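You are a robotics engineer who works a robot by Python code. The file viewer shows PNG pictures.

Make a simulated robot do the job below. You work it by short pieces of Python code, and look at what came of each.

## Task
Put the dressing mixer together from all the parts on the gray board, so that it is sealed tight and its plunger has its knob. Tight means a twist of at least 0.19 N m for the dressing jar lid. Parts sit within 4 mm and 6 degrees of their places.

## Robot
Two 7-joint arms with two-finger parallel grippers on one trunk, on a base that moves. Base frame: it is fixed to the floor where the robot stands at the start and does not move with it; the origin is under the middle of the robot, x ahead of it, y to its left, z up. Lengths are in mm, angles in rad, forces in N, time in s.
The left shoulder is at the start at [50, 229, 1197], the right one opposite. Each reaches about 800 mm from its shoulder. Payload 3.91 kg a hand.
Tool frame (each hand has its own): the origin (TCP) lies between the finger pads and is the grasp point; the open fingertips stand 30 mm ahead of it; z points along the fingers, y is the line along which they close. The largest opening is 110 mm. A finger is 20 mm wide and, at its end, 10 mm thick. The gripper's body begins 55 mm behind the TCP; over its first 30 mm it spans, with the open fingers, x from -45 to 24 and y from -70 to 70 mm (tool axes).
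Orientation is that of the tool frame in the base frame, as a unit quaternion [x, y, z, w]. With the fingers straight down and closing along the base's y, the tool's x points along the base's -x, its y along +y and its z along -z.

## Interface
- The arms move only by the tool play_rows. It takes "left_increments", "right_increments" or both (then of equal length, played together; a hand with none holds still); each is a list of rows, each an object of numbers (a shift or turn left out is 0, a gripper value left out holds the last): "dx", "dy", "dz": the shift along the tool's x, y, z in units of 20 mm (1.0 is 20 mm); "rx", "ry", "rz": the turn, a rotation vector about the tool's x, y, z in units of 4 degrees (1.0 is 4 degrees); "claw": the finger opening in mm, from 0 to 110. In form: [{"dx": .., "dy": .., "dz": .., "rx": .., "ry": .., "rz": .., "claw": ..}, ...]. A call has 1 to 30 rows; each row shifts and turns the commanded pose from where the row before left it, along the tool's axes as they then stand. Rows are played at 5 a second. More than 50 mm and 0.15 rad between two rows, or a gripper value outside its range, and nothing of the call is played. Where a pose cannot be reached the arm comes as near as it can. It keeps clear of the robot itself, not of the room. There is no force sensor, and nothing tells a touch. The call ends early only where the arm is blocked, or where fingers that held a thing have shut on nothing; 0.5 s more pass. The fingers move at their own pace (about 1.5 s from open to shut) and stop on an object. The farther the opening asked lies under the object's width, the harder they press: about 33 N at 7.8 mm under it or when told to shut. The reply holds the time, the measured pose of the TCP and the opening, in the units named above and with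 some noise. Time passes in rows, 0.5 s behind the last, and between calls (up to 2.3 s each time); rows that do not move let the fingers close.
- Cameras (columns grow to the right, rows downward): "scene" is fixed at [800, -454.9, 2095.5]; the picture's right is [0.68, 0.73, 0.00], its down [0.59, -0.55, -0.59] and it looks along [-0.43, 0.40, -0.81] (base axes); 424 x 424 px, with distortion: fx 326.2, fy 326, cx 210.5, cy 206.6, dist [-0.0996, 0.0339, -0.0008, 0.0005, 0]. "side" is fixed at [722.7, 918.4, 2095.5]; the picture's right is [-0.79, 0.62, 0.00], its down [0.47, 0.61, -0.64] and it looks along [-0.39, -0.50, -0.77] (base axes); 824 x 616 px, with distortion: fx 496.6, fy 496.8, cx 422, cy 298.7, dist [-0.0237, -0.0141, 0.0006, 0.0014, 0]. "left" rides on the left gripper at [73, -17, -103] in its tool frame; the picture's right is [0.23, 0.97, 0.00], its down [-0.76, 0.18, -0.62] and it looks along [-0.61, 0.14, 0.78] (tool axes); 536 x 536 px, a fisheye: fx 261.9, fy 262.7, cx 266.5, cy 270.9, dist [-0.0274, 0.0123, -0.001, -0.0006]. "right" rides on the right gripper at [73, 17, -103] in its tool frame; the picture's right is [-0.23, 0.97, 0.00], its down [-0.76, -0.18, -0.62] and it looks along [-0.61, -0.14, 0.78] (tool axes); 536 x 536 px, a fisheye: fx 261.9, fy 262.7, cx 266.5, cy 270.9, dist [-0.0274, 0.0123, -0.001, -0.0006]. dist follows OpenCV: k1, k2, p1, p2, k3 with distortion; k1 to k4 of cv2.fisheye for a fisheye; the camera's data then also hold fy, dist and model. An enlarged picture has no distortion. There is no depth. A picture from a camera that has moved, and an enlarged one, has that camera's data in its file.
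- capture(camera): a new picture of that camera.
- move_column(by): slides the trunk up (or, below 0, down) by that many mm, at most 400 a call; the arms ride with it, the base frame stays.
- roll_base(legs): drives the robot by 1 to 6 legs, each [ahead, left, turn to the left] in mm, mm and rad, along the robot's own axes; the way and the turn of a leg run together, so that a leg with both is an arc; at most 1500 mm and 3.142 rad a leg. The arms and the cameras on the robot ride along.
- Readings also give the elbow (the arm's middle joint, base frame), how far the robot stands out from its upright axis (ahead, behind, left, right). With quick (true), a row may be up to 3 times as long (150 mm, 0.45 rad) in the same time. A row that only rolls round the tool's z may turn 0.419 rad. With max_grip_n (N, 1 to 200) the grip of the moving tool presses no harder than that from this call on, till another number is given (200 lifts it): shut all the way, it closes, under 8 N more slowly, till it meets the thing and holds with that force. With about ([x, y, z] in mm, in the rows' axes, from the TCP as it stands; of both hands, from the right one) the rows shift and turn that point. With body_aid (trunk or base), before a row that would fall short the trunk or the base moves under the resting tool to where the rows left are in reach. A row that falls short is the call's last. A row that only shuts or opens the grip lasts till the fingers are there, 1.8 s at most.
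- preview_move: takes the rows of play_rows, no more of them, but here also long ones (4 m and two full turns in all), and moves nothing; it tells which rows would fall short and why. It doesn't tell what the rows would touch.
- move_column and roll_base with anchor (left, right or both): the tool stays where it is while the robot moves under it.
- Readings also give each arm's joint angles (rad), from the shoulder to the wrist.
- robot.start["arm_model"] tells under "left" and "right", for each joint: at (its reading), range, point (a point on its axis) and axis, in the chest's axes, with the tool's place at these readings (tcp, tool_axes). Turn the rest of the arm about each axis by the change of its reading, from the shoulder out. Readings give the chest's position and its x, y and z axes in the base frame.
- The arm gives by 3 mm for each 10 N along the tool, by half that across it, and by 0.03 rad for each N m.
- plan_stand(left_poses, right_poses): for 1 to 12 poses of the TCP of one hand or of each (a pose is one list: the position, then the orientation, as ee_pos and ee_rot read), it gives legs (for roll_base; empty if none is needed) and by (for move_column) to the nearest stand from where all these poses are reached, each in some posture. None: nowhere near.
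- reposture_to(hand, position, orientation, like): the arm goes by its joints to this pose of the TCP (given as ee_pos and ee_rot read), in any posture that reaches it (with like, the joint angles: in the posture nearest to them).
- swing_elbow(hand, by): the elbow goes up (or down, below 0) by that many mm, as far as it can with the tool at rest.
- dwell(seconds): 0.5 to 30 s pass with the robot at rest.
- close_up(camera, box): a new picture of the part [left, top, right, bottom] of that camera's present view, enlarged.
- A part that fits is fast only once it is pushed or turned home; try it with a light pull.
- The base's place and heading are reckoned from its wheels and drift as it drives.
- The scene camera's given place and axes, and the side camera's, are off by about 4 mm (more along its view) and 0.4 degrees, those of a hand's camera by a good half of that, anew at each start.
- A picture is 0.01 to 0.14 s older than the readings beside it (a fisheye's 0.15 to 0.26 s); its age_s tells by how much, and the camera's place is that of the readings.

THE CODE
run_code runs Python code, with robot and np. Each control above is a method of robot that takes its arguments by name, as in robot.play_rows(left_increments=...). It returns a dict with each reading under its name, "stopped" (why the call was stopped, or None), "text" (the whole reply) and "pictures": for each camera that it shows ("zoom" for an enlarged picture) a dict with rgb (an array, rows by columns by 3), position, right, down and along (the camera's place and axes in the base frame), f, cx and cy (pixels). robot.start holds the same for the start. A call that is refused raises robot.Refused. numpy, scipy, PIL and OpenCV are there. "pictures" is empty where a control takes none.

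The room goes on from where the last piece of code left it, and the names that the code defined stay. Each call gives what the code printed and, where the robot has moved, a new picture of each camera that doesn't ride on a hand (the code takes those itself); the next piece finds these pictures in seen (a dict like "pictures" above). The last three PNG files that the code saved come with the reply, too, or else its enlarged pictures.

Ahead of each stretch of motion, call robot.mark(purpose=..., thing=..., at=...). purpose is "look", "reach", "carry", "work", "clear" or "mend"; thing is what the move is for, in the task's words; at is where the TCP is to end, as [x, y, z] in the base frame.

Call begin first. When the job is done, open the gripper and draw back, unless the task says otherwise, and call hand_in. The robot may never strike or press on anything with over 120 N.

Request:
begin()

```text
The code runs in /workdir/runs/start0.
time_s: 0.0
left_ee_pos: [280.3, 212.1, 1259.3]
left_ee_rot: [0.0, 1.0, 0.001, 0.0]
left_grip_width: 110.2
left_joint angles: [-0.133, 2.325, 0.836, 2.082, -0.623, 1.628, -2.213]
left_elbow: [92.8, 444.6, 1417.0]
right_ee_pos: [282.0, -59.1, 1262.4]
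right_ee_rot: [0.001, 1.0, 0.001, 0.0]
right_grip_width: 110.1
right_joint angles: [1.946, 0.367, -1.052, 1.911, -0.967, 2.011, -1.36]
right_elbow: [321.3, -326.0, 1314.0]
trunk travel left (down, up): [-417.0, 86.0]
robot x, y, heading: [-1.1, -1.4, 0.0]
stands out: [388.0, 295.0, 516.0, 389.0]
chest position: [-0.4, -0.7, 1197.3]
chest axes: [[1.0, 0.0, 0.0], [0.0, 1.0, 0.0], [0.0, 0.0, 1.0]]
at 0 s; pictures: scene, side
```

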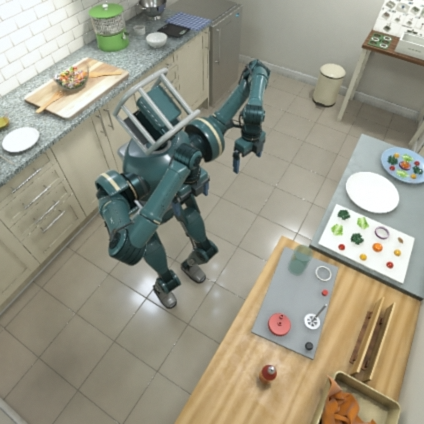

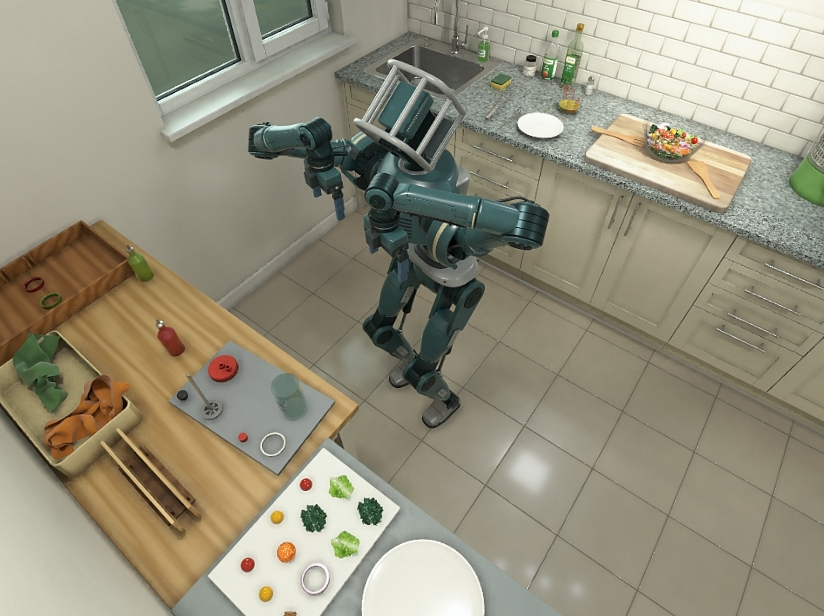

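```python
from PIL import Image
import cv2, json
def save(p,name):
    Image.fromarray(np.asarray(p['rgb']).astype(np.uint8)).save(name)
z1=robot.close_up(camera='side',box=[160,320,340,490])
z2=robot.close_up(camera='scene',box=[235,240,355,365])
print(z1['text']);print(z2['text'])
save(z1['pictures']['zoom'],'a.png');save(z2['pictures']['zoom'],'b.png')
print({k:v for k,v in z1['pictures']['zoom'].items() if k!='rgb'}, z1['pictures']['zoom']['rgb'].shape)
print(robot.start.keys())
print(robot.start['arm_model'])
```

```text
3.56 times; it has an f, cx and cy of its own
3.22 times; it has an f, cx and cy of its own
{'position': array([ 722.7,  918.4, 2095.5]), 'right': array([-0.7879,  0.6158,  0.    ]), 'down': array([ 0.475 ,  0.6078, -0.6364]), 'along': array([-0.3919, -0.5014, -0.7714]), 'f': 1765.8, 'cx': 1030.9, 'cy': -76.0, 'age_s': 0.033} (613, 824, 3)
dict_keys(['stopped', 'text', 'time_s', 'left_ee_pos', 'left_ee_rot', 'left_grip_width', 'left_joint angles', 'left_elbow', 'right_ee_pos', 'right_ee_rot', 'right_grip_width', 'right_joint angles', 'right_elbow', 'trunk travel left (down, up)', 'robot x, y, heading', 'stands out', 'chest position', 'chest axes', 'pictures', 'arm_model'])
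{'left': {'at': [-0.13352, 2.32408, 0.83601, 2.08253, -0.62343, 1.62822, -2.21308], 'range': [[-1.15192, 2.96706], [-0.40143, 2.56563], [-2.56563, 2.56563], [0.03491, 2.51327], [-2.86234, 2.86234], [-2.00713, 2.00713], [-3.00197, 3.00197]], 'point': [[50.0, 164.6, 0.0], [50.0, 229.0, 0.0], [58.5, 296.8, 63.0], [93.0, 445.0, 219.1], [159.1, 376.0, 240.9], [281.0, 212.8, 252.7], [281.0, 212.8, 197.7]], 'axis': [[0.0, -1.0, 0.0], [0.9911, 0.0, -0.1331], [-0.0911, -0.7295, -0.6779], [0.6703, 0.4586, -0.5835], [-0.5975, 0.7998, -0.0579], [0.8011, 0.5985, -0.0007], [0.0003, 0.0008, 1.0]], 'slides': [False, False, False, False, False, False, False], 'tcp': [281.0, 212.7, 62.7], 'tool_axes': [[-1.0, 0.0006, 0.0003], [0.0006, 1.0, -0.0008], [-0.0003, -0.0008, -1.0]]}, 'right': {'at': [1.94569, 0.36617, -1.05243, 1.91114, -0.96691, 2.00992, -1.36014], 'range': [[-1.15192, 2.96706], [-0.40143, 2.56563], [-2.56563, 2.56563], [0.03491, 2.51327], [-2.86234, 2.86234], [-2.00713, 2.00713], [-3.00197, 3.00197]], 'point': [[50.0, -164.6, 0.0], [50.0, -229.0, 0.0], [130.8, -262.3, 31.8], [321.5, -323.8, 117.5], [320.5, -240.2, 168.8], [282.1, -59.9, 256.1], [282.2, -59.7, 201.1]], 'axis': [[0.0, -1.0, 0.0], [0.3662, 0.0, -0.9305], [0.8689, -0.358, 0.3419], [-0.4831, -0.4626, 0.7434], [-0.1883, 0.884, 0.4278], [-0.9782, -0.2077, -0.0012], [0.0006, 0.0031, -1.0]], 'slides': [False, False, False, False, False, False, False], 'tcp': [282.2, -59.3, 66.1], 'tool_axes': [[-1.0, 0.0014, -0.0006], [0.0014, 1.0, 0.0031], [0.0006, 0.0031, -1.0]]}}
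at 0 s; pictures: a.png, b.png
```

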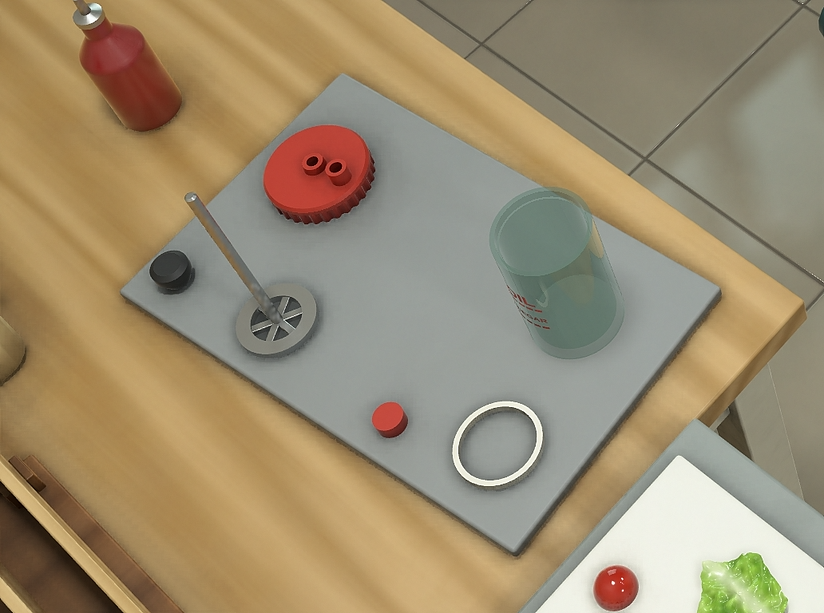

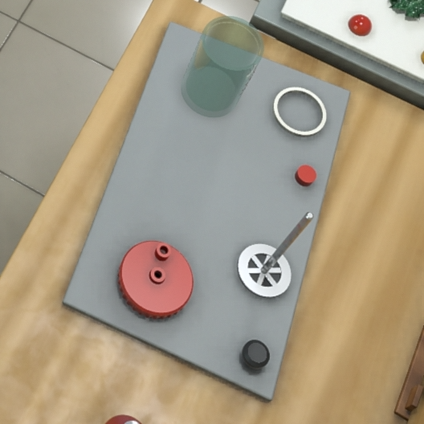

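```python
Z={}
def zoom(cam,c,h,name=None,w=None):
    w=w or h
    r=robot.close_up(camera=cam,box=[int(c[0]-w),int(c[1]-h),int(c[0]+w),int(c[1]+h)])
    p=r['pictures']['zoom']
    if name: Z[name]=p; save(p,name+'.png')
    print(name,r['text'],p['f'],p['cx'],p['cy'],p['rgb'].shape)
    return p
zoom('side',(283,412),48,'s_jar',64)
zoom('side',(210,388),44,'s_lid',58)
zoom('scene',(310,270),30,'c_jar')
```

```text
s_jar 6.31 times; it has an f, cx and cy of its own 3134.2 1295.5 -412.4 (613, 824, 3)
s_lid 6.86 times; it has an f, cx and cy of its own 3407.1 1880.7 -311.5 (613, 824, 3)
c_jar 6.77 times; it has an f, cx and cy of its own 2208.5 -473.4 -225.7 (424, 424, 3)
at 0 s; pictures: s_jar.png, s_lid.png, c_jar.png
```

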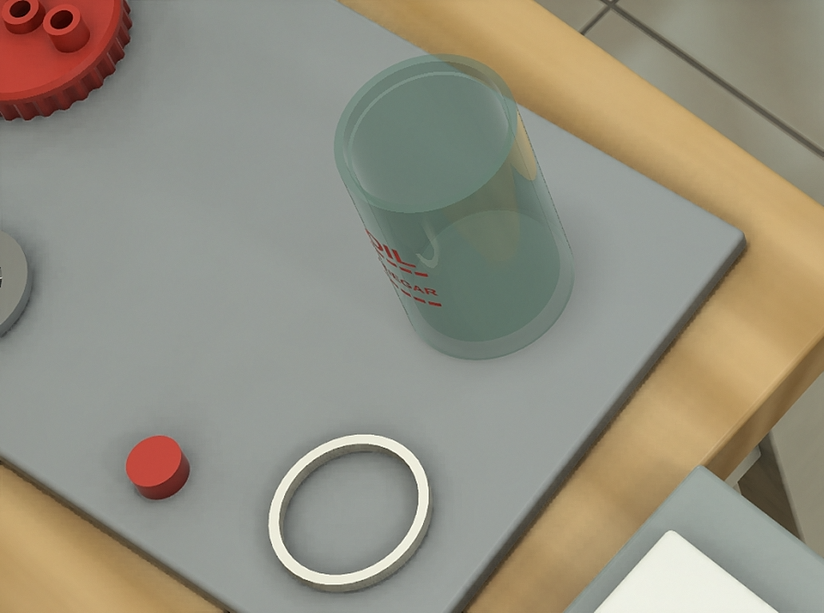

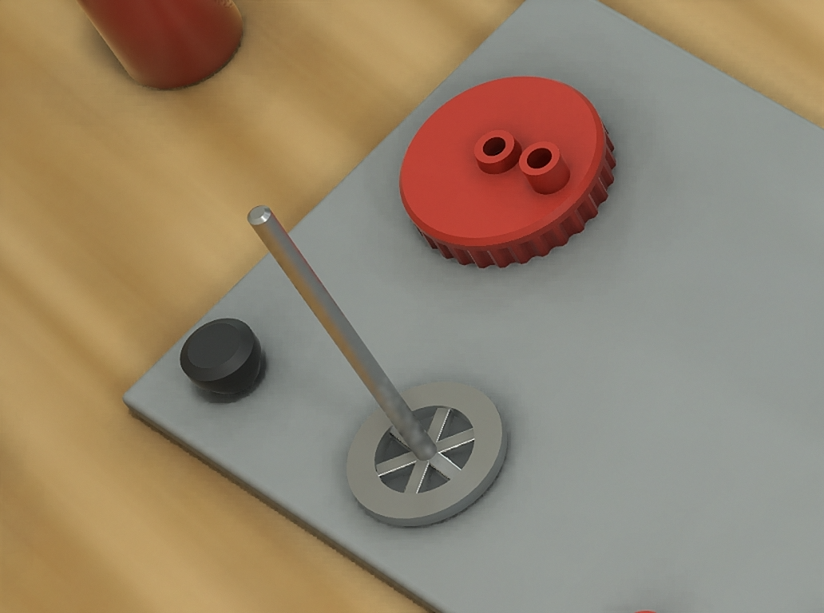

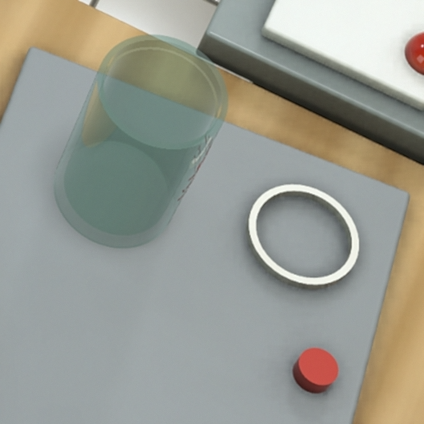

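```python
from scipy.spatial.transform import Rotation as R
from scipy.optimize import least_squares
Z['a']=z1['pictures']['zoom'];Z['b']=z2['pictures']['zoom']
def camR(p): return np.array([p['right'],p['down'],p['along']],float).T
def ray(p,uv):
    if p.get('dist') is not None and len(p['dist']):
        K=np.array([[p['f'],0,p['cx']],[0,p.get('fy',p['f']),p['cy']],[0,0,1.]])
        pt=np.array([[uv]],float)
        if len(p['dist'])==4: xy=cv2.fisheye.undistortPoints(pt,K,np.array(p['dist'],float))[0,0]
        else: xy=cv2.undistortPoints(pt,K,np.array(p['dist'],float))[0,0]
    else: xy=[(uv[0]-p['cx'])/p['f'],(uv[1]-p['cy'])/p['f']]
    d=camR(p)@np.array([xy[0],xy[1],1.]); return np.array(p['position'],float),d/np.linalg.norm(d)
def proj(p,X):
    X=np.atleast_2d(np.array(X,float)); c=(X-np.array(p['position']))@camR(p)
    if p.get('dist') is not None and len(p['dist']):
        K=np.array([[p['f'],0,p['cx']],[0,p.get('fy',p['f']),p['cy']],[0,0,1.]])
        if len(p['dist'])==4: return cv2.fisheye.projectPoints(c[None],np.zeros(3),np.zeros(3),K,np.array(p['dist'],float))[0].reshape(-1,2)
        return cv2.projectPoints(c,np.zeros(3),np.zeros(3),K,np.array(p['dist'],float))[0].reshape(-1,2)
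    return np.c_[p['cx']+p['f']*c[:,0]/c[:,2],p['cy']+p['f']*c[:,1]/c[:,2]]
def tri(*obs):
    A=np.zeros((3,3));b=np.zeros(3);rs=[ray(p,uv) for p,uv in obs]
    for o,d in rs:
        M=np.eye(3)-np.outer(d,d);A+=M;b+=M@o
    X=np.linalg.solve(A,b)
    return X.round(1),[round(float(np.linalg.norm(np.cross(X-o,d))),1) for o,d in rs]
def onz(p,uv,z):
    o,d=ray(p,uv);return o+d*(z-o[2])/d[2]
pts={'c_nr':((343,73),(63,302)),'c_nl':((720,291),(170,23)),'c_fl':((516,553),(350,91)),'c_fr':((121,292),(271,400)),
'lidhole':((313,161),(157,275)),'spout':((336,168),(163,251)),'rodtop':((191,197),(309.5,215)),'knob':((170,267),(256,353)),'cap':((388,416),(306,174)),
'ring':((498,444),(300,110.5)),'disc':((276,318),(264.5,269.5)),'jartop':((541,231),(232,43)),'jarbot':((575,315),(210,89))}
for k,(a,b) in pts.items(): print(k,tri((Z['a'],a),(Z['b'],b)))
zoom('scene',(296,326),33,'c_lid')
print(robot.start['pictures']['side'].keys())
for c in ['left','right']:
    r=robot.capture(camera=c);p=r['pictures'][c];save(p,c+'.png');print({k:v for k,v in p.items() if k!='rgb'})
print(r['text'])
```

```text
c_nr (array([ 657.2, -117. ,  857.1]), [1.9, 1.9])
c_nl (array([510.9, 255. , 855.5]), [0.2, 0.2])
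c_fl (array([732.2, 343.5, 860. ]), [0.8, 0.8])
c_fr (array([879.5, -28.6, 858.4]), [2.1, 2.1])
lidhole (array([713.2, -26.3, 887.5]), [1.6, 1.6])
spout (array([701.4,  -3.3, 894.8]), [1.4, 1.4])
rodtop (array([ 791.7,   75.2, 1048.2]), [1.3, 1.3])
knob (array([839.2,  -9.6, 880.4]), [1.8, 1.8])
cap (array([758.8, 202.3, 874.1]), [0.9, 0.9])
ring (array([705.2, 268.6, 869.6]), [0.7, 0.7])
disc (array([792.3,  74.6, 870.2]), [1.3, 1.3])
jartop (array([609.6, 209.5, 991.8]), [0.4, 0.4])
jarbot (array([610.3, 210.6, 867.4]), [0.3, 0.3])
c_lid 6.02 times; it has an f, cx and cy of its own 1963.4 -316.3 -525.7 (424, 424, 3)
dict_keys(['position', 'right', 'down', 'along', 'f', 'cx', 'cy', 'fy', 'dist', 'model', 'age_s', 'rgb'])
{'position': array([ 207.9,  195.8, 1361.2]), 'right': array([-2.272e-01,  9.739e-01, -3.000e-04]), 'down': array([0.7613, 0.1778, 0.6235]), 'along': array([ 0.6073,  0.1414, -0.7818]), 'f': 261.9, 'cx': 266.5, 'cy': 270.9, 'fy': 262.7, 'dist': array([-0.0274,  0.0123, -0.001 , -0.0006]), 'model': 'fisheye', 'age_s': 0.212}
{'position': array([ 210. ,  -41.6, 1363.8]), 'right': array([0.2285, 0.9735, 0.0031]), 'down': array([ 0.7618, -0.1808,  0.6221]), 'along': array([ 0.6061, -0.1397, -0.783 ]), 'f': 261.9, 'cx': 266.5, 'cy': 270.9, 'fy': 262.7, 'dist': array([-0.0274,  0.0123, -0.001 , -0.0006]), 'model': 'fisheye', 'age_s': 0.226}
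taken
at 0 s; pictures: c_lid.png, left.png, right.png
```

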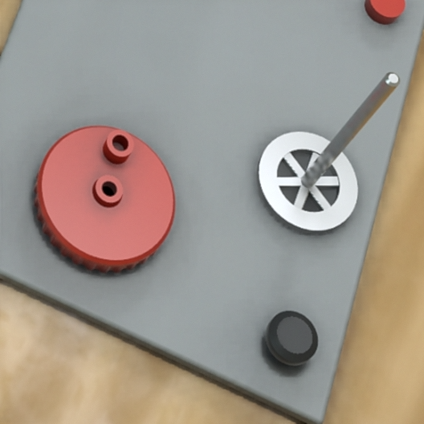

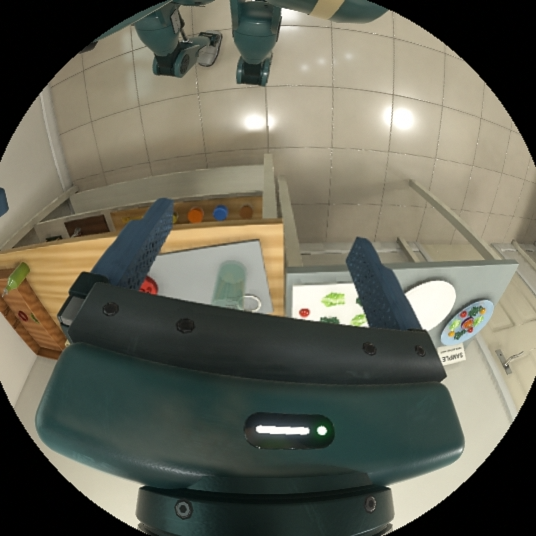

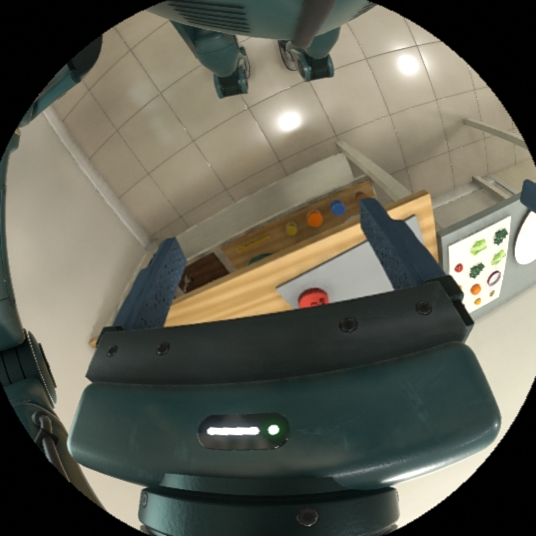

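```python
from scipy import ndimage as ndi
def circ(c,r,n=120,a0=0,a1=2*np.pi,Rm=None):
    t=np.linspace(a0,a1,n,endpoint=False);P=np.c_[r*np.cos(t),r*np.sin(t),0*t]
    if Rm is not None:P=P@Rm.T
    return np.array(c,float)+P
def overlay(p,curves,name,scale=2,crop=None):
    im=np.asarray(p['rgb']).astype(np.uint8)
    x0=y0=0
    if crop: x0,y0,x1,y1=crop; im=im[y0:y1,x0:x1]
    im=cv2.resize(im,None,fx=scale,fy=scale,interpolation=cv2.INTER_CUBIC)
    cols=[(255,0,255),(0,255,0),(0,0,255),(255,255,0),(0,255,255)]
    for i,C in enumerate(curves):
        for u,v in proj(p,C):
            cv2.circle(im,(int(round(((u-x0)+.5)*scale-.5)),int(round(((v-y0)+.5)*scale-.5))),1,cols[i%5],-1)
    if name: Image.fromarray(im).save(name)
    return im
def edgepts(p,C,win=4,thr=3,sig=0.8):
    im=np.asarray(p['rgb']).astype(float);im=ndi.gaussian_filter(im,(sig,sig,0))
    uv=proj(p,C);t=np.gradient(uv,axis=0);t/=np.linalg.norm(t,axis=1)[:,None];n=np.c_[t[:,1],-t[:,0]]
    s=np.arange(-win,win+.01,.25);out=[]
    for q,m in zip(uv,n):
        P=q+s[:,None]*m
        if P.min()<1 or P[:,0].max()>im.shape[1]-2 or P[:,1].max()>im.shape[0]-2: continue
        v=np.stack([ndi.map_coordinates(im[...,k],[P[:,1],P[:,0]],order=1) for k in range(3)],1)
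        g=np.linalg.norm(ndi.gaussian_filter1d(v,2,axis=0,order=1),axis=1)*4
        i=g.argmax()
        if g[i]>thr and 0<i<len(s)-1: out.append(P[i])
    return np.array(out)
def fitcirc(ps,c,r,fixz=False,wins=(7,4,2.5),thr=3,fixr=False):
    x=np.array([*c,r],float)
    for w in wins:
        E=[edgepts(p,circ(x[:3],x[3]),w,thr) for p in ps]
        RY=[(np.array(p['position']),np.array([ray(p,e)[1] for e in e_])) for p,e_ in zip(ps,E)]
        def f(y):
            o=[]
            for O,D in RY:
                P=O+D*((y[2]-O[2])/D[:,2])[:,None];o.append(np.linalg.norm(P[:,:2]-y[:2],axis=1)-y[3])
            return np.concatenate(o+[[(y[2]-c[2])*(100 if fixz else 0)],[(y[3]-r)*(100 if fixr else 0)]])
        s=least_squares(f,x,loss='soft_l1',f_scale=.3);x=s.x
    return x.round(2),round(float(np.median(abs(s.fun))),2),[len(e) for e in E]
for nm,p,uv,z,r in [('ring_o','s_jar',(349,510),868,35),('ring_i','s_jar',(349,510),868,30.5),('jartop','s_jar',(426,133),992,38),('jarbot','s_jar',(487,277),866,33),('cap','s_jar',(155,461),874,13),('lid','s_lid',(503,161),880,44),('lidboss','s_lid',(494,147),888,8),('lidhole','s_lid',(494,147),888,5),('spout','s_lid',(539,159),895,9),('spouthole','s_lid',(539,159),895,5.5),('disc','s_lid',(425,450),868,32),('knob','s_lid',(217,350),880,15),('rod','s_lid',(260,215),1048,4)]:
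    c=onz(Z[p],uv,z);print(nm,fitcirc([Z[p]],c,r,True,wins=(5,3,2)))
for nm,p,uv,z,r in [('ring_o','c_jar',(304,234),868,35),('ring_i','c_jar',(304,234),868,30.5),('jartop','c_jar',(163,92),992,38),('jarbot','c_jar',(119,188),866,33),('cap','c_jar',(317,367),874,13),('lid','c_lid',(107,194),880,44),('lidboss','c_lid',(109,188),888,8),('lidhole','c_lid',(109,188),888,5),('spout','c_lid',(120,143),895,9),('spouthole','c_lid',(120,143),895,5.5),('disc','c_lid',(309,181),868,32),('knob','c_lid',(294,335),880,15),('rod','c_lid',(392,79),1048,4)]:
    c=onz(Z[p],uv,z);print(nm,fitcirc([Z[p]],c,r,True,wins=(4,3,2)))
S=robot.start['pictures']
for uv in [(359,404),(102,221),(171,610),(327,438),(560,615)]: print(uv,onz(S['side'],uv,850).round())
for uv in [(281,237),(176,423)]: print(uv,onz(S['scene'],uv,850).round())
print('bottle',tri((S['side'],(160,324)),(S['scene'],(271,376))))
```

```text
ring_o (array([704.25, 268.9 , 868.  ,  33.97]), 0.33, [114])
ring_i (array([704.72, 268.76, 868.  ,  30.01]), 0.32, [98])
jartop (array([609.17, 209.12, 992.  ,  36.15]), 0.04, [119])
jarbot (array([608.73, 206.83, 866.  ,  31.13]), 0.07, [109])
cap (array([758.21, 201.72, 874.  ,  11.05]), 0.04, [120])
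lid (array([712.3 , -23.21, 880.  ,  42.05]), 0.35, [115])
lidboss (array([712.32, -26.37, 888.  ,   8.  ]), 0.05, [120])
lidhole (array([712.32, -26.4 , 888.  ,   4.53]), 0.04, [120])
spout (array([700.13,  -4.24, 895.  ,   8.05]), 0.04, [120])
spouthole (array([700.11,  -4.23, 895.  ,   4.91]), 0.04, [120])
disc (array([790.54,  76.06, 868.  ,  31.73]), 0.27, [77])
knob (array([838.22, -11.28, 880.  ,  14.06]), 0.05, [120])
rod (array([ 790.88,   74.32, 1048.  ,    4.02]), 0.06, [120])
ring_o (array([705.41, 269.3 , 868.  ,  32.31]), 0.03, [120])
ring_i (array([706.88, 267.17, 868.  ,  30.17]), 0.41, [119])
jartop (array([610.02, 210.28, 992.  ,  36.25]), 0.06, [119])
jarbot (array([609.57, 212.28, 866.  ,  31.3 ]), 0.08, [107])
cap (array([759.9 , 203.5 , 874.  ,  11.09]), 0.04, [120])
lid (array([715.08, -26.3 , 880.  ,  41.63]), 0.13, [120])
lidboss (array([714.78, -25.23, 888.  ,   8.08]), 0.08, [120])
lidhole (array([714.81, -25.11, 888.  ,   4.37]), 0.07, [120])
spout (array([702.3 ,  -1.55, 895.  ,   8.18]), 0.14, [120])
spouthole (array([702.33,  -1.62, 895.  ,   4.79]), 0.05, [120])
disc (array([793.44,  75.17, 868.  ,  29.79]), 0.06, [116])
knob (array([841.25, -10.13, 880.  ,  14.59]), 0.2, [120])
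rod (array([ 793.19,   75.42, 1048.  ,    2.51]), 0.03, [120])
(359, 404) [460. 299. 850.]
(102, 221) [ 813. -943.  850.]
(171, 610) [1062.  463.  850.]
(327, 438) [582. 330. 850.]
(560, 615) [399. 986. 850.]
(281, 237) [467. 286. 850.]
(176, 423) [ 696. -513.  850.]
bottle (array([ 804. , -203.6,  965.6]), [7.7, 7.7])
at 0 s; pictures: none, as the robot has not moved
```

```python
zoom('side',(288,396),28,'s_jar2',38)
zoom('side',(260,442),24,'s_ring2',32)
zoom('side',(198,400),24,'s_knob2',32)
```

```text
s_jar2 10.72 times; it has an f, cx and cy of its own 5323.1 1855.1 -739.7 (613, 824, 3)
s_ring2 12.54 times; it has an f, cx and cy of its own 6229.1 2458.9 -1500.8 (613, 824, 3)
s_knob2 12.51 times; it has an f, cx and cy of its own 6213.9 3241.2 -970.5 (613, 824, 3)
at 0 s; pictures: s_jar2.png, s_ring2.png, s_knob2.png
```

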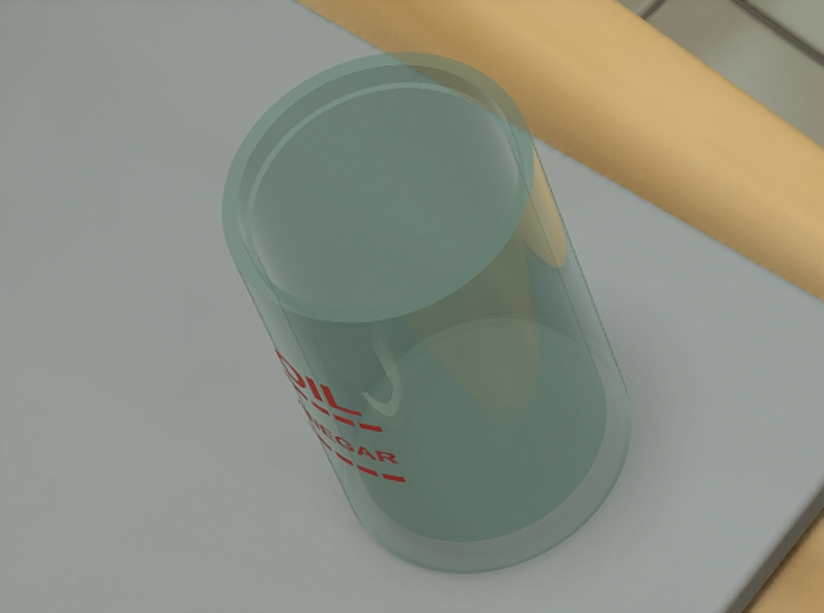

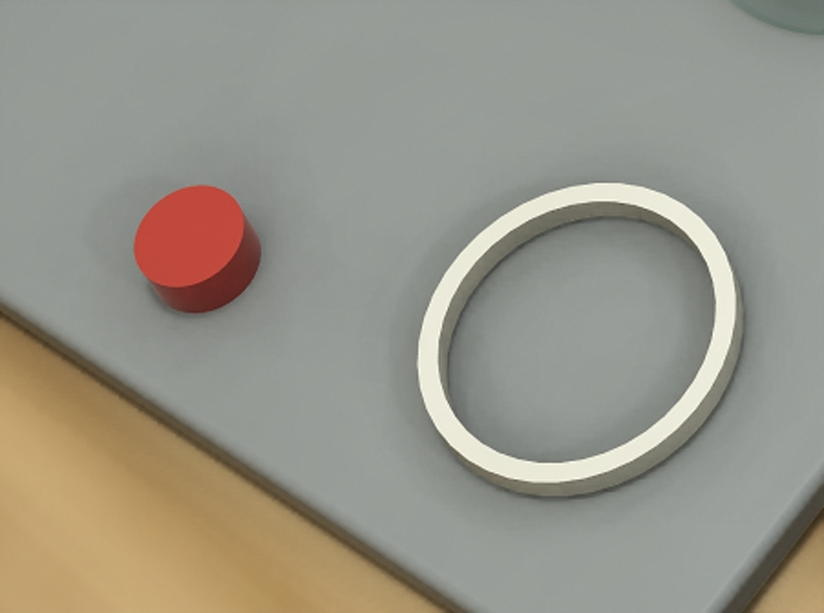

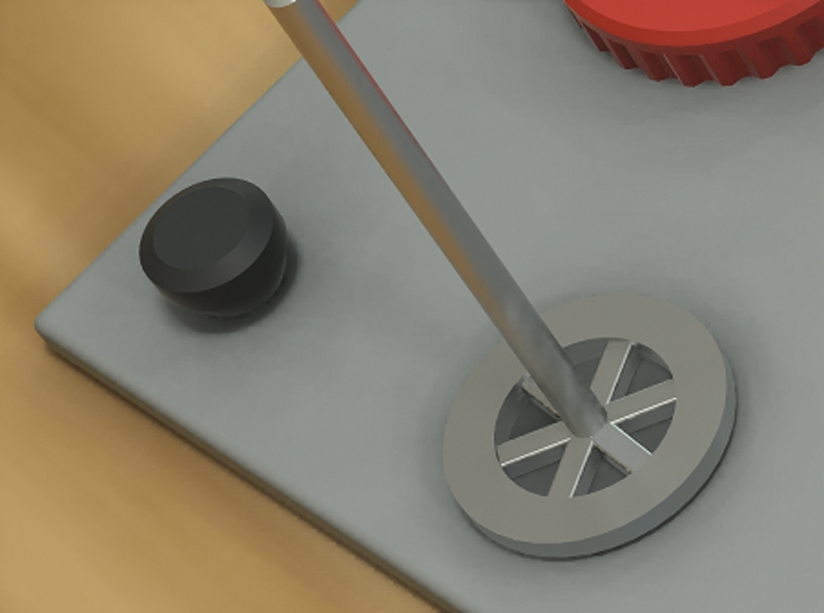

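```python
def hz(p,xy,uv,r=0):
    # height at which circle radius r around axis xy passes through pixel uv (both solutions)
    o,d=ray(p,uv);a=d[:2]@d[:2];e=o[:2]-np.array(xy[:2]);b=2*e@d[:2];c=e@e-r*r
    D=max(b*b-4*a*c,0);return [round(float(o[2]+d[2]*t),1) for t in ((-b-D**.5)/2/a,(-b+D**.5)/2/a)]
p=Z['s_ring2']
ro=fitcirc([p],onz(p,(577,332),868),32.3,True,wins=(4,3,2));ri=fitcirc([p],onz(p,(577,332),868),28,True,wins=(4,3,2));print(ro,ri)
print('ring bottom',hz(p,ro[0],(560,497),ro[0][3]),hz(p,ro[0],(610,216),ri[0][3]))
cp=fitcirc([p],onz(p,(189,236),874),11,True,wins=(4,3,2));print(cp,hz(p,cp[0],(200,312),cp[0][3]))
overlay(p,[circ(ro[0][:3],ro[0][3]),circ(ri[0][:3],ri[0][3]),circ(ro[0][:3]-[0,0,6],ro[0][3]),circ(cp[0][:3]-[0,0,12],cp[0][3])],'o1.png',1)
p=Z['s_jar2']
jt=fitcirc([p],[609.17,209.12,992],36.15,True,wins=(4,3,2),thr=1);ji=fitcirc([p],[609.17,209.12,992],33,True,wins=(4,3,2),thr=1);print(jt,ji)
print('ledge',hz(p,jt[0],(410,82),ji[0][3]),hz(p,jt[0],(410,89),31.2),'floor',hz(p,jt[0],(475,542),31.2),'bottom',hz(p,jt[0],(470,573),36.2))
J=jt[0][:2]
overlay(p,[circ([*J,992],36.15),circ([*J,992],ji[0][3]),circ([*J,985],31.2),circ([*J,868],31.2),circ([*J,862],36.2)],'o2.png',1)
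p=Z['s_knob2']
dk=fitcirc([p],onz(p,(585,417),868),29.8,True,wins=(4,3,2),thr=1);print(dk,hz(p,dk[0],(570,557),dk[0][3]))
kt=fitcirc([p],onz(p,(200,227),883),10,True,wins=(4,3,2),thr=1);k2=fitcirc([p],[838.22,-11.28,880],14,True,wins=(4,3,2),thr=1);print(kt,k2)
K=k2[0][:2]
overlay(p,[circ([*K,880],14,60),circ([*K,883],10,60),circ([*K,870],14,60),circ([*K,860],10,60),circ(dk[0][:3],dk[0][3])],'o3.png',2,crop=(60,130,400,400))
```

```text
(array([704.48, 266.71, 868.  ,  32.1 ]), 0.04, [120]) (array([704.48, 266.71, 868.  ,  28.01]), 0.04, [120])
ring bottom [860.1, 758.1] [944.9, 860.7]
(array([758.33, 202.04, 874.  ,  11.06]), 0.02, [120]) [861.1, 829.4]
(array([609.1 , 209.22, 992.  ,  36.09]), 0.04, [120]) (array([609.09, 209.24, 992.  ,  32.54]), 0.05, [110])
ledge [1069.4, 983.9] [1065.0, 982.9] floor [869.1, 767.5] bottom [862.5, 747.3]
(array([791.17,  73.13, 868.  ,  29.55]), 0.04, [118]) [861.1, 792.2]
(array([838.24, -11.24, 883.  ,  10.01]), 0.04, [115]) (array([838.21, -11.19, 880.  ,  14.04]), 0.04, [120])
at 0 s; pictures: o1.png, o2.png, o3.png
```

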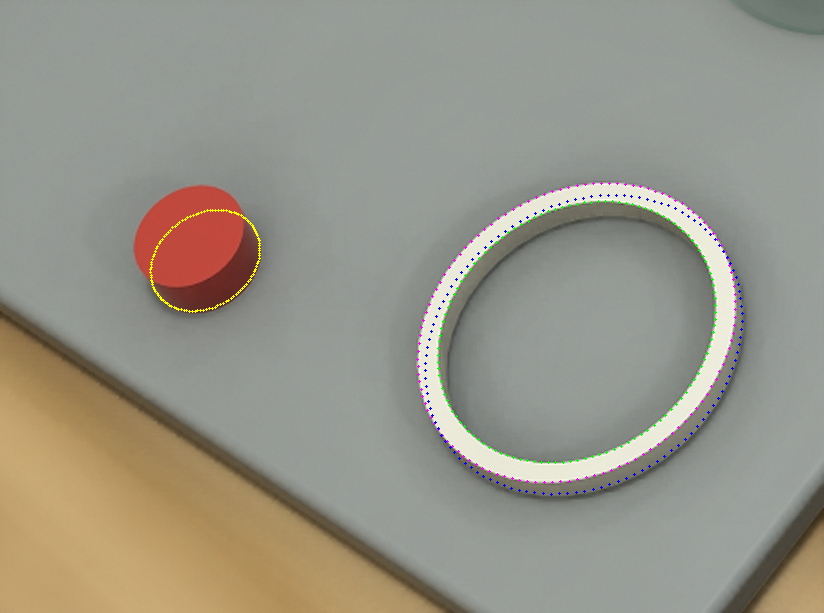

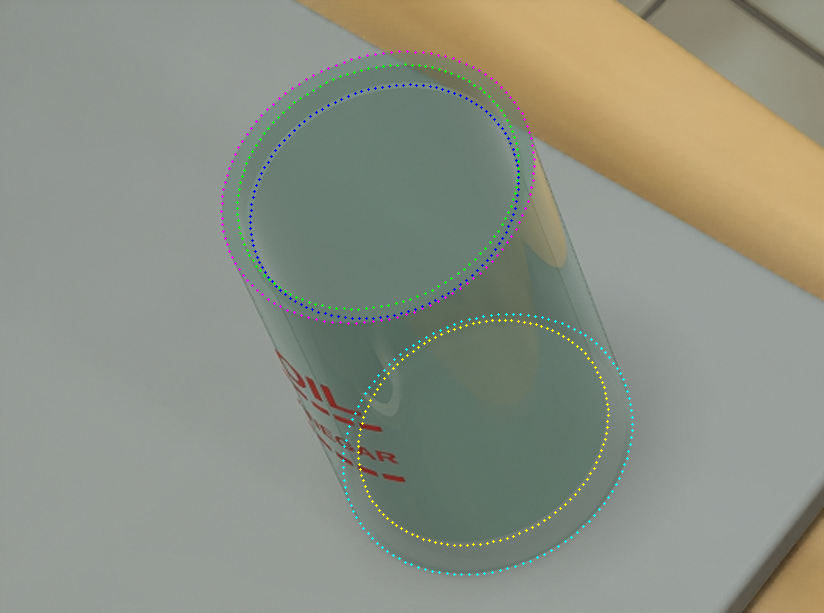

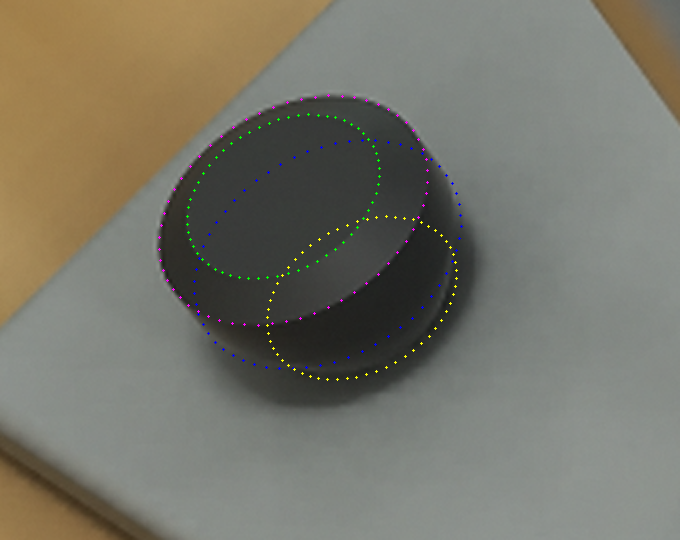

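```python
zoom('side',(355,215),75,'s_grip',100)
zoom('scene',(248,135),42,'c_grip')
zoom('right',(268,270),190,'r_fing')
```

```text
s_grip 4.06 times; it has an f, cx and cy of its own 2013.9 686.2 648.2 (613, 824, 3)
c_grip 4.94 times; it has an f, cx and cy of its own 1610.2 23.6 570.4 (424, 424, 3)
r_fing 0.84 times; it has an f, cx and cy of its own 220.1 264.2 270.0 (536, 536, 3)
at 0 s; pictures: s_grip.png, c_grip.png, r_fing.png
```

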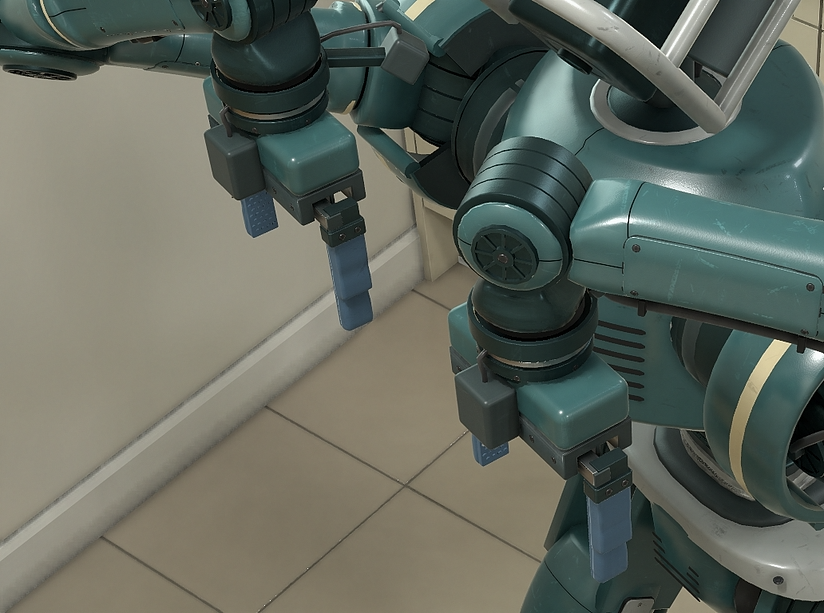

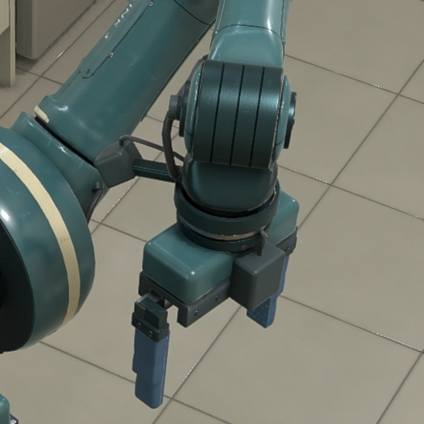

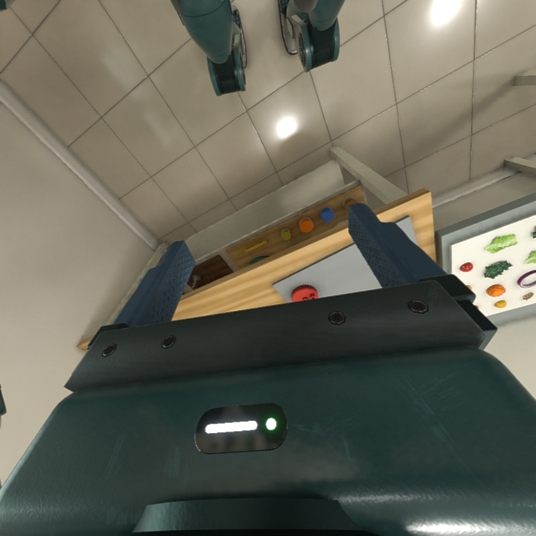

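```python
AM=robot.start['arm_model']
def fk(h,q):
    m=AM[h];T=np.eye(4);pts=[]
    for i in range(7):
        a=np.array(m['axis'][i]);a=a/np.linalg.norm(a);p=np.array(m['point'][i])
        pts.append(T[:3,:3]@p+T[:3,3])
        Ri=R.from_rotvec(a*(q[i]-m['at'][i])).as_matrix();Ti=np.eye(4);Ti[:3,:3]=Ri;Ti[:3,3]=p-Ri@p;T=T@Ti
    return T[:3,:3]@np.array(m['tcp'])+T[:3,3],T[:3,:3]@np.array(m['tool_axes']).T,pts
def ik(h,P,Rm,q0,w=3):
    rg=np.array(AM[h]['range']);q0=np.clip(q0,rg[:,0]+1e-3,rg[:,1]-1e-3)
    def f(q):
        p,r,_=fk(h,q);return np.r_[p-P,300*R.from_matrix(Rm.T@r).as_rotvec(),w*(q-q0)]
    s=least_squares(f,q0,bounds=(rg[:,0],rg[:,1]));return s.x,np.linalg.norm(s.fun[:6])
def Rz(d): return R.from_euler('z',d,degrees=True).as_matrix()
def down(psi): return Rz(psi)@np.diag([-1.,1,-1])
def horiz(az,tilt=0):
    z=np.array([np.cos(np.radians(tilt)),0,-np.sin(np.radians(tilt))]);y=np.array([0,-1.,0]);return Rz(az)@np.c_[np.cross(y,z),y,z]
def sim(h,poses,base,hd,zc=1197,q=None):
    q=np.array(AM[h]['at']) if q is None else q;B=Rz(hd)
    for nm,P,Rm in poses:
        P=B.T@(np.array(P,float)-[*base,zc]);Rm=B.T@Rm;p0,r0,_=fk(h,q);rv=R.from_matrix(r0.T@Rm).as_rotvec();em=0
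        for t in np.linspace(0,1,7)[1:]:
            q,e=ik(h,p0+(P-p0)*t,r0@R.from_rotvec(rv*t).as_matrix(),q);em=max(em,e)
        print(h,nm,q.round(2),round(em,1),'elbow',(B@fk(h,q)[2][3]+[*base,zc]).round())
base=(260*.962,260*.273)
sim('right',[('pl',(792,75,1055),down(-60)),('up',(792,75,1210),down(-60)),('jar',(609,209,1210),down(-60)),('in',(609,209,1060),down(-60)),('ring',(705,268,894),down(-60)),('jar',(609,209,1023),down(-60)),('lid',(713,-26,895),down(10)),('jar',(609,209,1100),down(35)),('jar',(609,209,1010),down(35)),('cap',(759,202,894),down(-60)),('knob',(839,-10,894),down(-60))],base,15.8)
for az in (-20,-35):
    sim('left',[('pre',np.array([609,209,930])-100*horiz(az)[:,2],horiz(az)),('jar',(609,209,918),horiz(az))],base,15.8)
for i in range(4):
    r=robot.capture(camera='right');print(r['pictures']['right']['position'],[k for k in r.keys()] if i==0 else '')
pl=robot.capture(camera='left')['pictures']['left'];pr=r['pictures']['right']
print('knee',tri((pl,(253,83)),(pr,(319,77))))
print(robot.plan_stand(left_poses=[[609,209,918,*R.from_matrix(horiz(-25)).as_quat()]],right_poses=[[*P,*R.from_matrix(down(-60)).as_quat()] for P in [(792,75,1055),(609,209,1210),(705,268,894),(839,-10,894)]])['text'])
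```

```text
right pl [ 1.59  0.53 -1.45  1.45 -1.57  1.7  -0.9 ] 0.0 elbow [ 665. -195. 1206.]
right up [ 1.85  0.43 -1.36  1.23 -1.43  1.97 -0.96] 0.0 elbow [ 658. -167. 1282.]
right jar [ 1.9   0.12 -1.31  1.51 -1.24  1.88 -0.33] 0.0 elbow [ 646.  -73. 1303.]
right in [ 1.66  0.18 -1.5   1.72 -1.47  1.64 -0.27] 0.0 elbow [ 666.  -85. 1226.]
right ring [ 1.39 -0.04 -1.69  1.09 -1.68  1.39 -0.67] 0.0 elbow [ 644.  -21. 1140.]
right jar [ 1.6   0.18 -1.56  1.73 -1.54  1.59 -0.26] 0.0 elbow [ 667.  -86. 1208.]
right lid [ 1.44  0.9  -1.78  1.91 -1.75  1.31 -2.  ] 0.0 elbow [ 622. -301. 1166.]
right jar [ 1.77  0.17 -1.5   1.69 -1.36  1.65 -1.94] 0.0 elbow [ 660.  -86. 1261.]
right jar [ 1.63  0.18 -1.63  1.74 -1.52  1.52 -1.92] 0.0 elbow [ 667.  -86. 1215.]
right cap [ 1.43  0.14 -1.73  1.15 -1.63  1.35 -0.79] 0.0 elbow [ 662.  -75. 1150.]
right knob [ 1.44  0.66 -1.74  1.31 -1.61  1.31 -1.15] 0.0 elbow [ 653. -233. 1161.]
left pre [-0.31  0.88 -0.82  2.3  -1.6  -0.46 -1.23] 15.9 elbow [124. 512. 994.]
left jar [ 0.    0.62 -0.91  2.09 -1.2  -0.39 -1.58] 0.0 elbow [203. 470. 936.]
left pre [-0.48  0.73 -0.33  2.22 -0.74  0.26 -1.99] 0.2 elbow [ 92. 475. 980.]
left jar [-0.02  0.64 -0.74  2.04 -0.79  0.03 -1.91] 0.0 elbow [198. 475. 940.]
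[ 210.   -41.6 1363.8] ['stopped', 'text', 'taken', 'pictures']
[ 210.   -41.6 1363.8] 
[ 210.   -41.6 1363.8] 
[ 210.   -41.6 1363.8] 
knee (array([173.7, 143.3, 461.4]), [0.4, 0.4])
legs: [[225.0, 75.0, 0.0], [0.0, 0.0, 0.524]]
by: -100.0
at 0 s; pictures: scene, side
```

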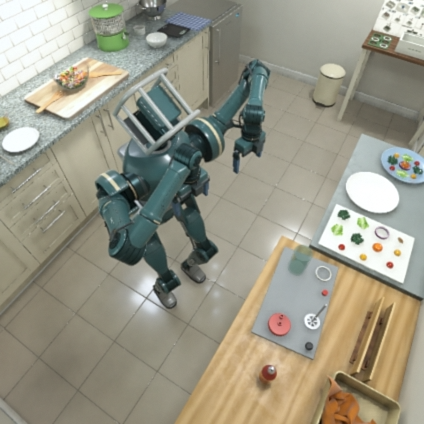

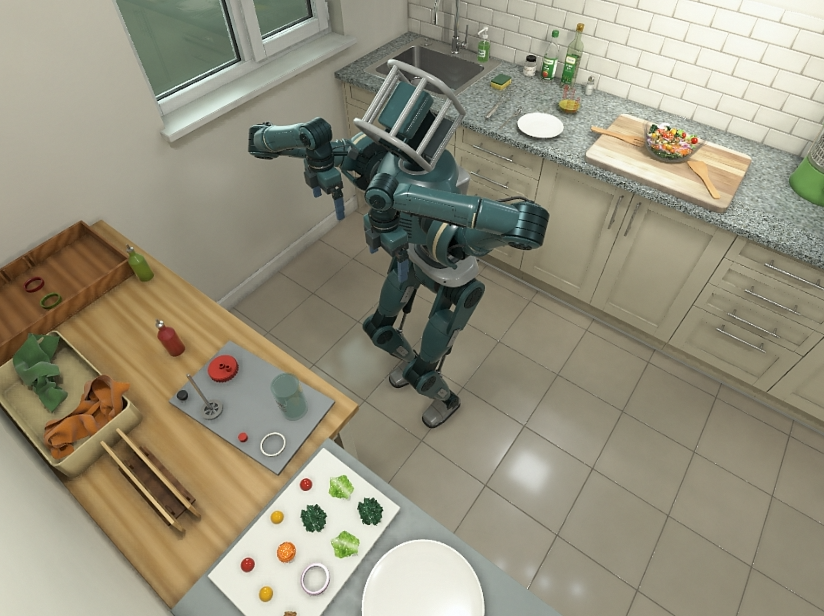

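```python
robot.mark(purpose='reach',thing='dressing mixer parts on the gray board',at=[530,106,1262])
last=robot.roll_base(legs=[[252,30,0.33]])
print(last['text'])
def cap(c,name=None):
    p=robot.capture(camera=c)['pictures'][c]
    if name: Z[name]=p;save(p,name+'.png')
    return p
pl=cap('left','l0');pr=cap('right','r0')
for h,p in(('left',pl),('right',pr)):
    Rm=R.from_quat(last[h+'_ee_rot']).as_matrix();print(Rm.T@(p['position']-np.array(last[h+'_ee_pos'])),(Rm.T@camR(p)).round(4))
```

```text
time_s: 2.2
left_ee_pos: [434.7, 359.0, 1258.8]
left_ee_rot: [-0.16, 0.987, -0.001, 0.001]
left_grip_width: 110.2
left_joint angles: [-0.133, 2.325, 0.836, 2.082, -0.623, 1.628, -2.213]
left_elbow: [183.1, 517.8, 1414.1]
right_ee_pos: [521.1, 102.4, 1262.6]
right_ee_rot: [-0.16, 0.987, 0.001, -0.001]
right_grip_width: 110.1
right_joint angles: [1.946, 0.367, -1.052, 1.911, -0.967, 2.011, -1.36]
right_elbow: [638.9, -139.2, 1311.6]
trunk travel left (down, up): [-417.0, 86.0]
robot x, y, heading: [237.0, 68.9, 0.318]
stands out: [388.0, 295.0, 516.0, 389.0]
chest position: [235.9, 67.7, 1197.1]
chest axes: [[0.9488, 0.3159, -0.0003], [-0.3159, 0.9488, -0.0001], [0.0003, 0.0002, 1.0]]
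[  72.21041468  -17.23912256 -101.88031539] [[ 0.2266 -0.7633 -0.605 ]
 [ 0.974   0.1756  0.1432]
 [-0.003  -0.6217  0.7832]]
[  71.42060612   15.42192892 -102.34686673] [[-2.295e-01 -7.605e-01 -6.075e-01]
 [ 9.733e-01 -1.798e-01 -1.426e-01]
 [-7.000e-04 -6.240e-01  7.814e-01]]
at 2 s; pictures: scene, side, l0.png, r0.png
```

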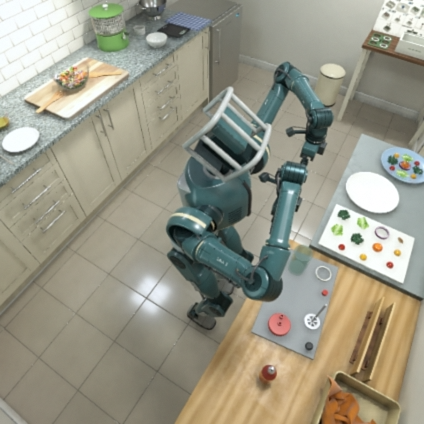

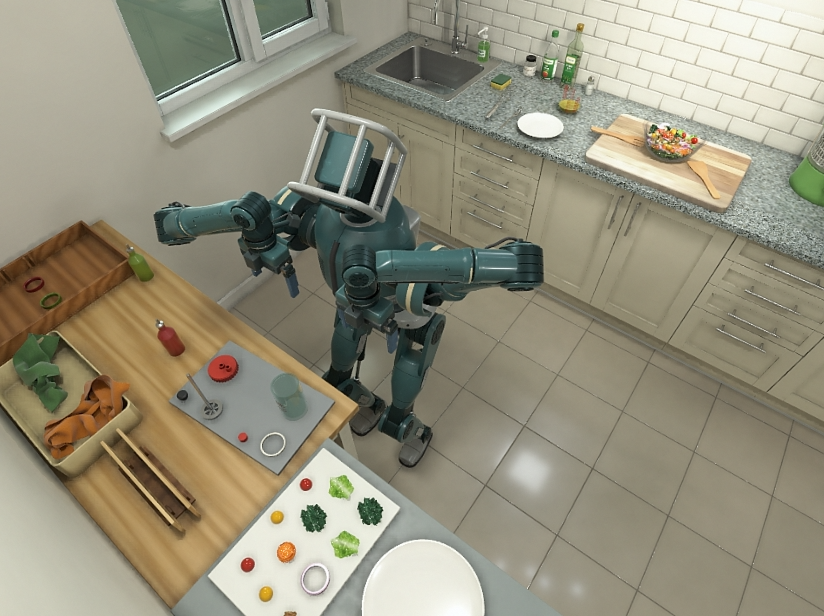

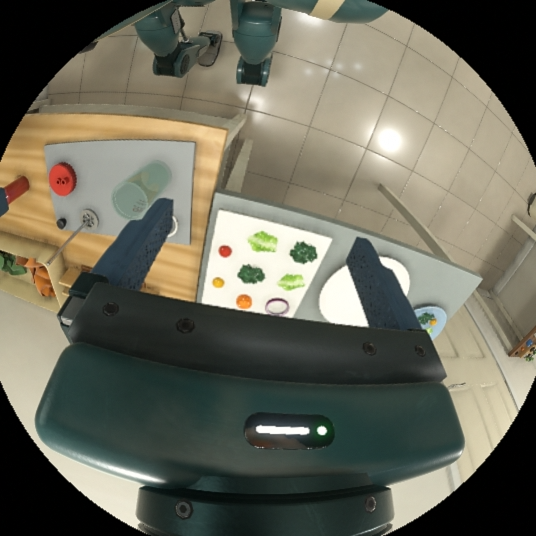

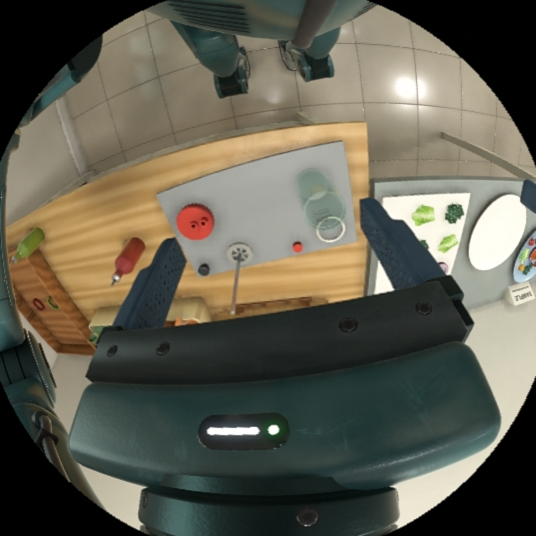

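```python
def zoomat(cam,X,rad,name=None,full=None):
    full=full or cap(cam);X=np.array(X,float)
    H,W=full['rgb'].shape[:2]
    u,v=proj(full,X)[0];h=full['f']*rad/np.linalg.norm(X-full['position'])
    h=max(h,H/13);w=h*W/H
    box=[int(max(0,u-w)),int(max(0,v-h)),int(min(W,u+w)),int(min(H,v+h))]
    p=robot.close_up(camera=cam,box=box)['pictures']['zoom']
    if name: Z[name]=p;save(p,name+'.png')
    return p
F={'lidhole':([713.3,-26,888],4.5),'lidboss':([713.3,-26,888],8),'spout':([701.2,-3,895],8),'spouthole':([701.2,-3,895],4.9),'cap':([759,202.6,874],11.05),'ring':([705,268,868],32.1),'ringi':([705,268,868],28),
'jar':([609.5,209.7,992],36.1),'jari':([609.5,209.7,992],32.5),'disc':([792,74.5,868],29.55),'knob':([839.5,-10.5,883],10),'knob2':([839.5,-10.5,880],14),'rod':([792,75,1048],2.5)}
def mosaic(ims,name,cols=3):
    h=max(i.shape[0] for i in ims);w=max(i.shape[1] for i in ims);n=len(ims);cols=min(cols,n);rows=(n+cols-1)//cols
    M=np.zeros((rows*h,cols*w,3),np.uint8)
    for k,i in enumerate(ims):M[k//cols*h:k//cols*h+i.shape[0],k%cols*w:k%cols*w+i.shape[1]]=i
    Image.fromarray(M).save(name)
V0={}
for cam,full in(('right',pr),('left',pl)):
    ims=[]
    for k in ['lidhole','cap','jar','disc','knob','rod']:
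        p=zoomat(cam,F[k][0],55,full=full);V0[cam,k]=p
        ims.append(overlay(p,[circ(*F[j],n=24) for j in F],None,1))
    mosaic(ims,cam+'_m.png')
```

```text
at 2 s; pictures: right_m.png, left_m.png
```

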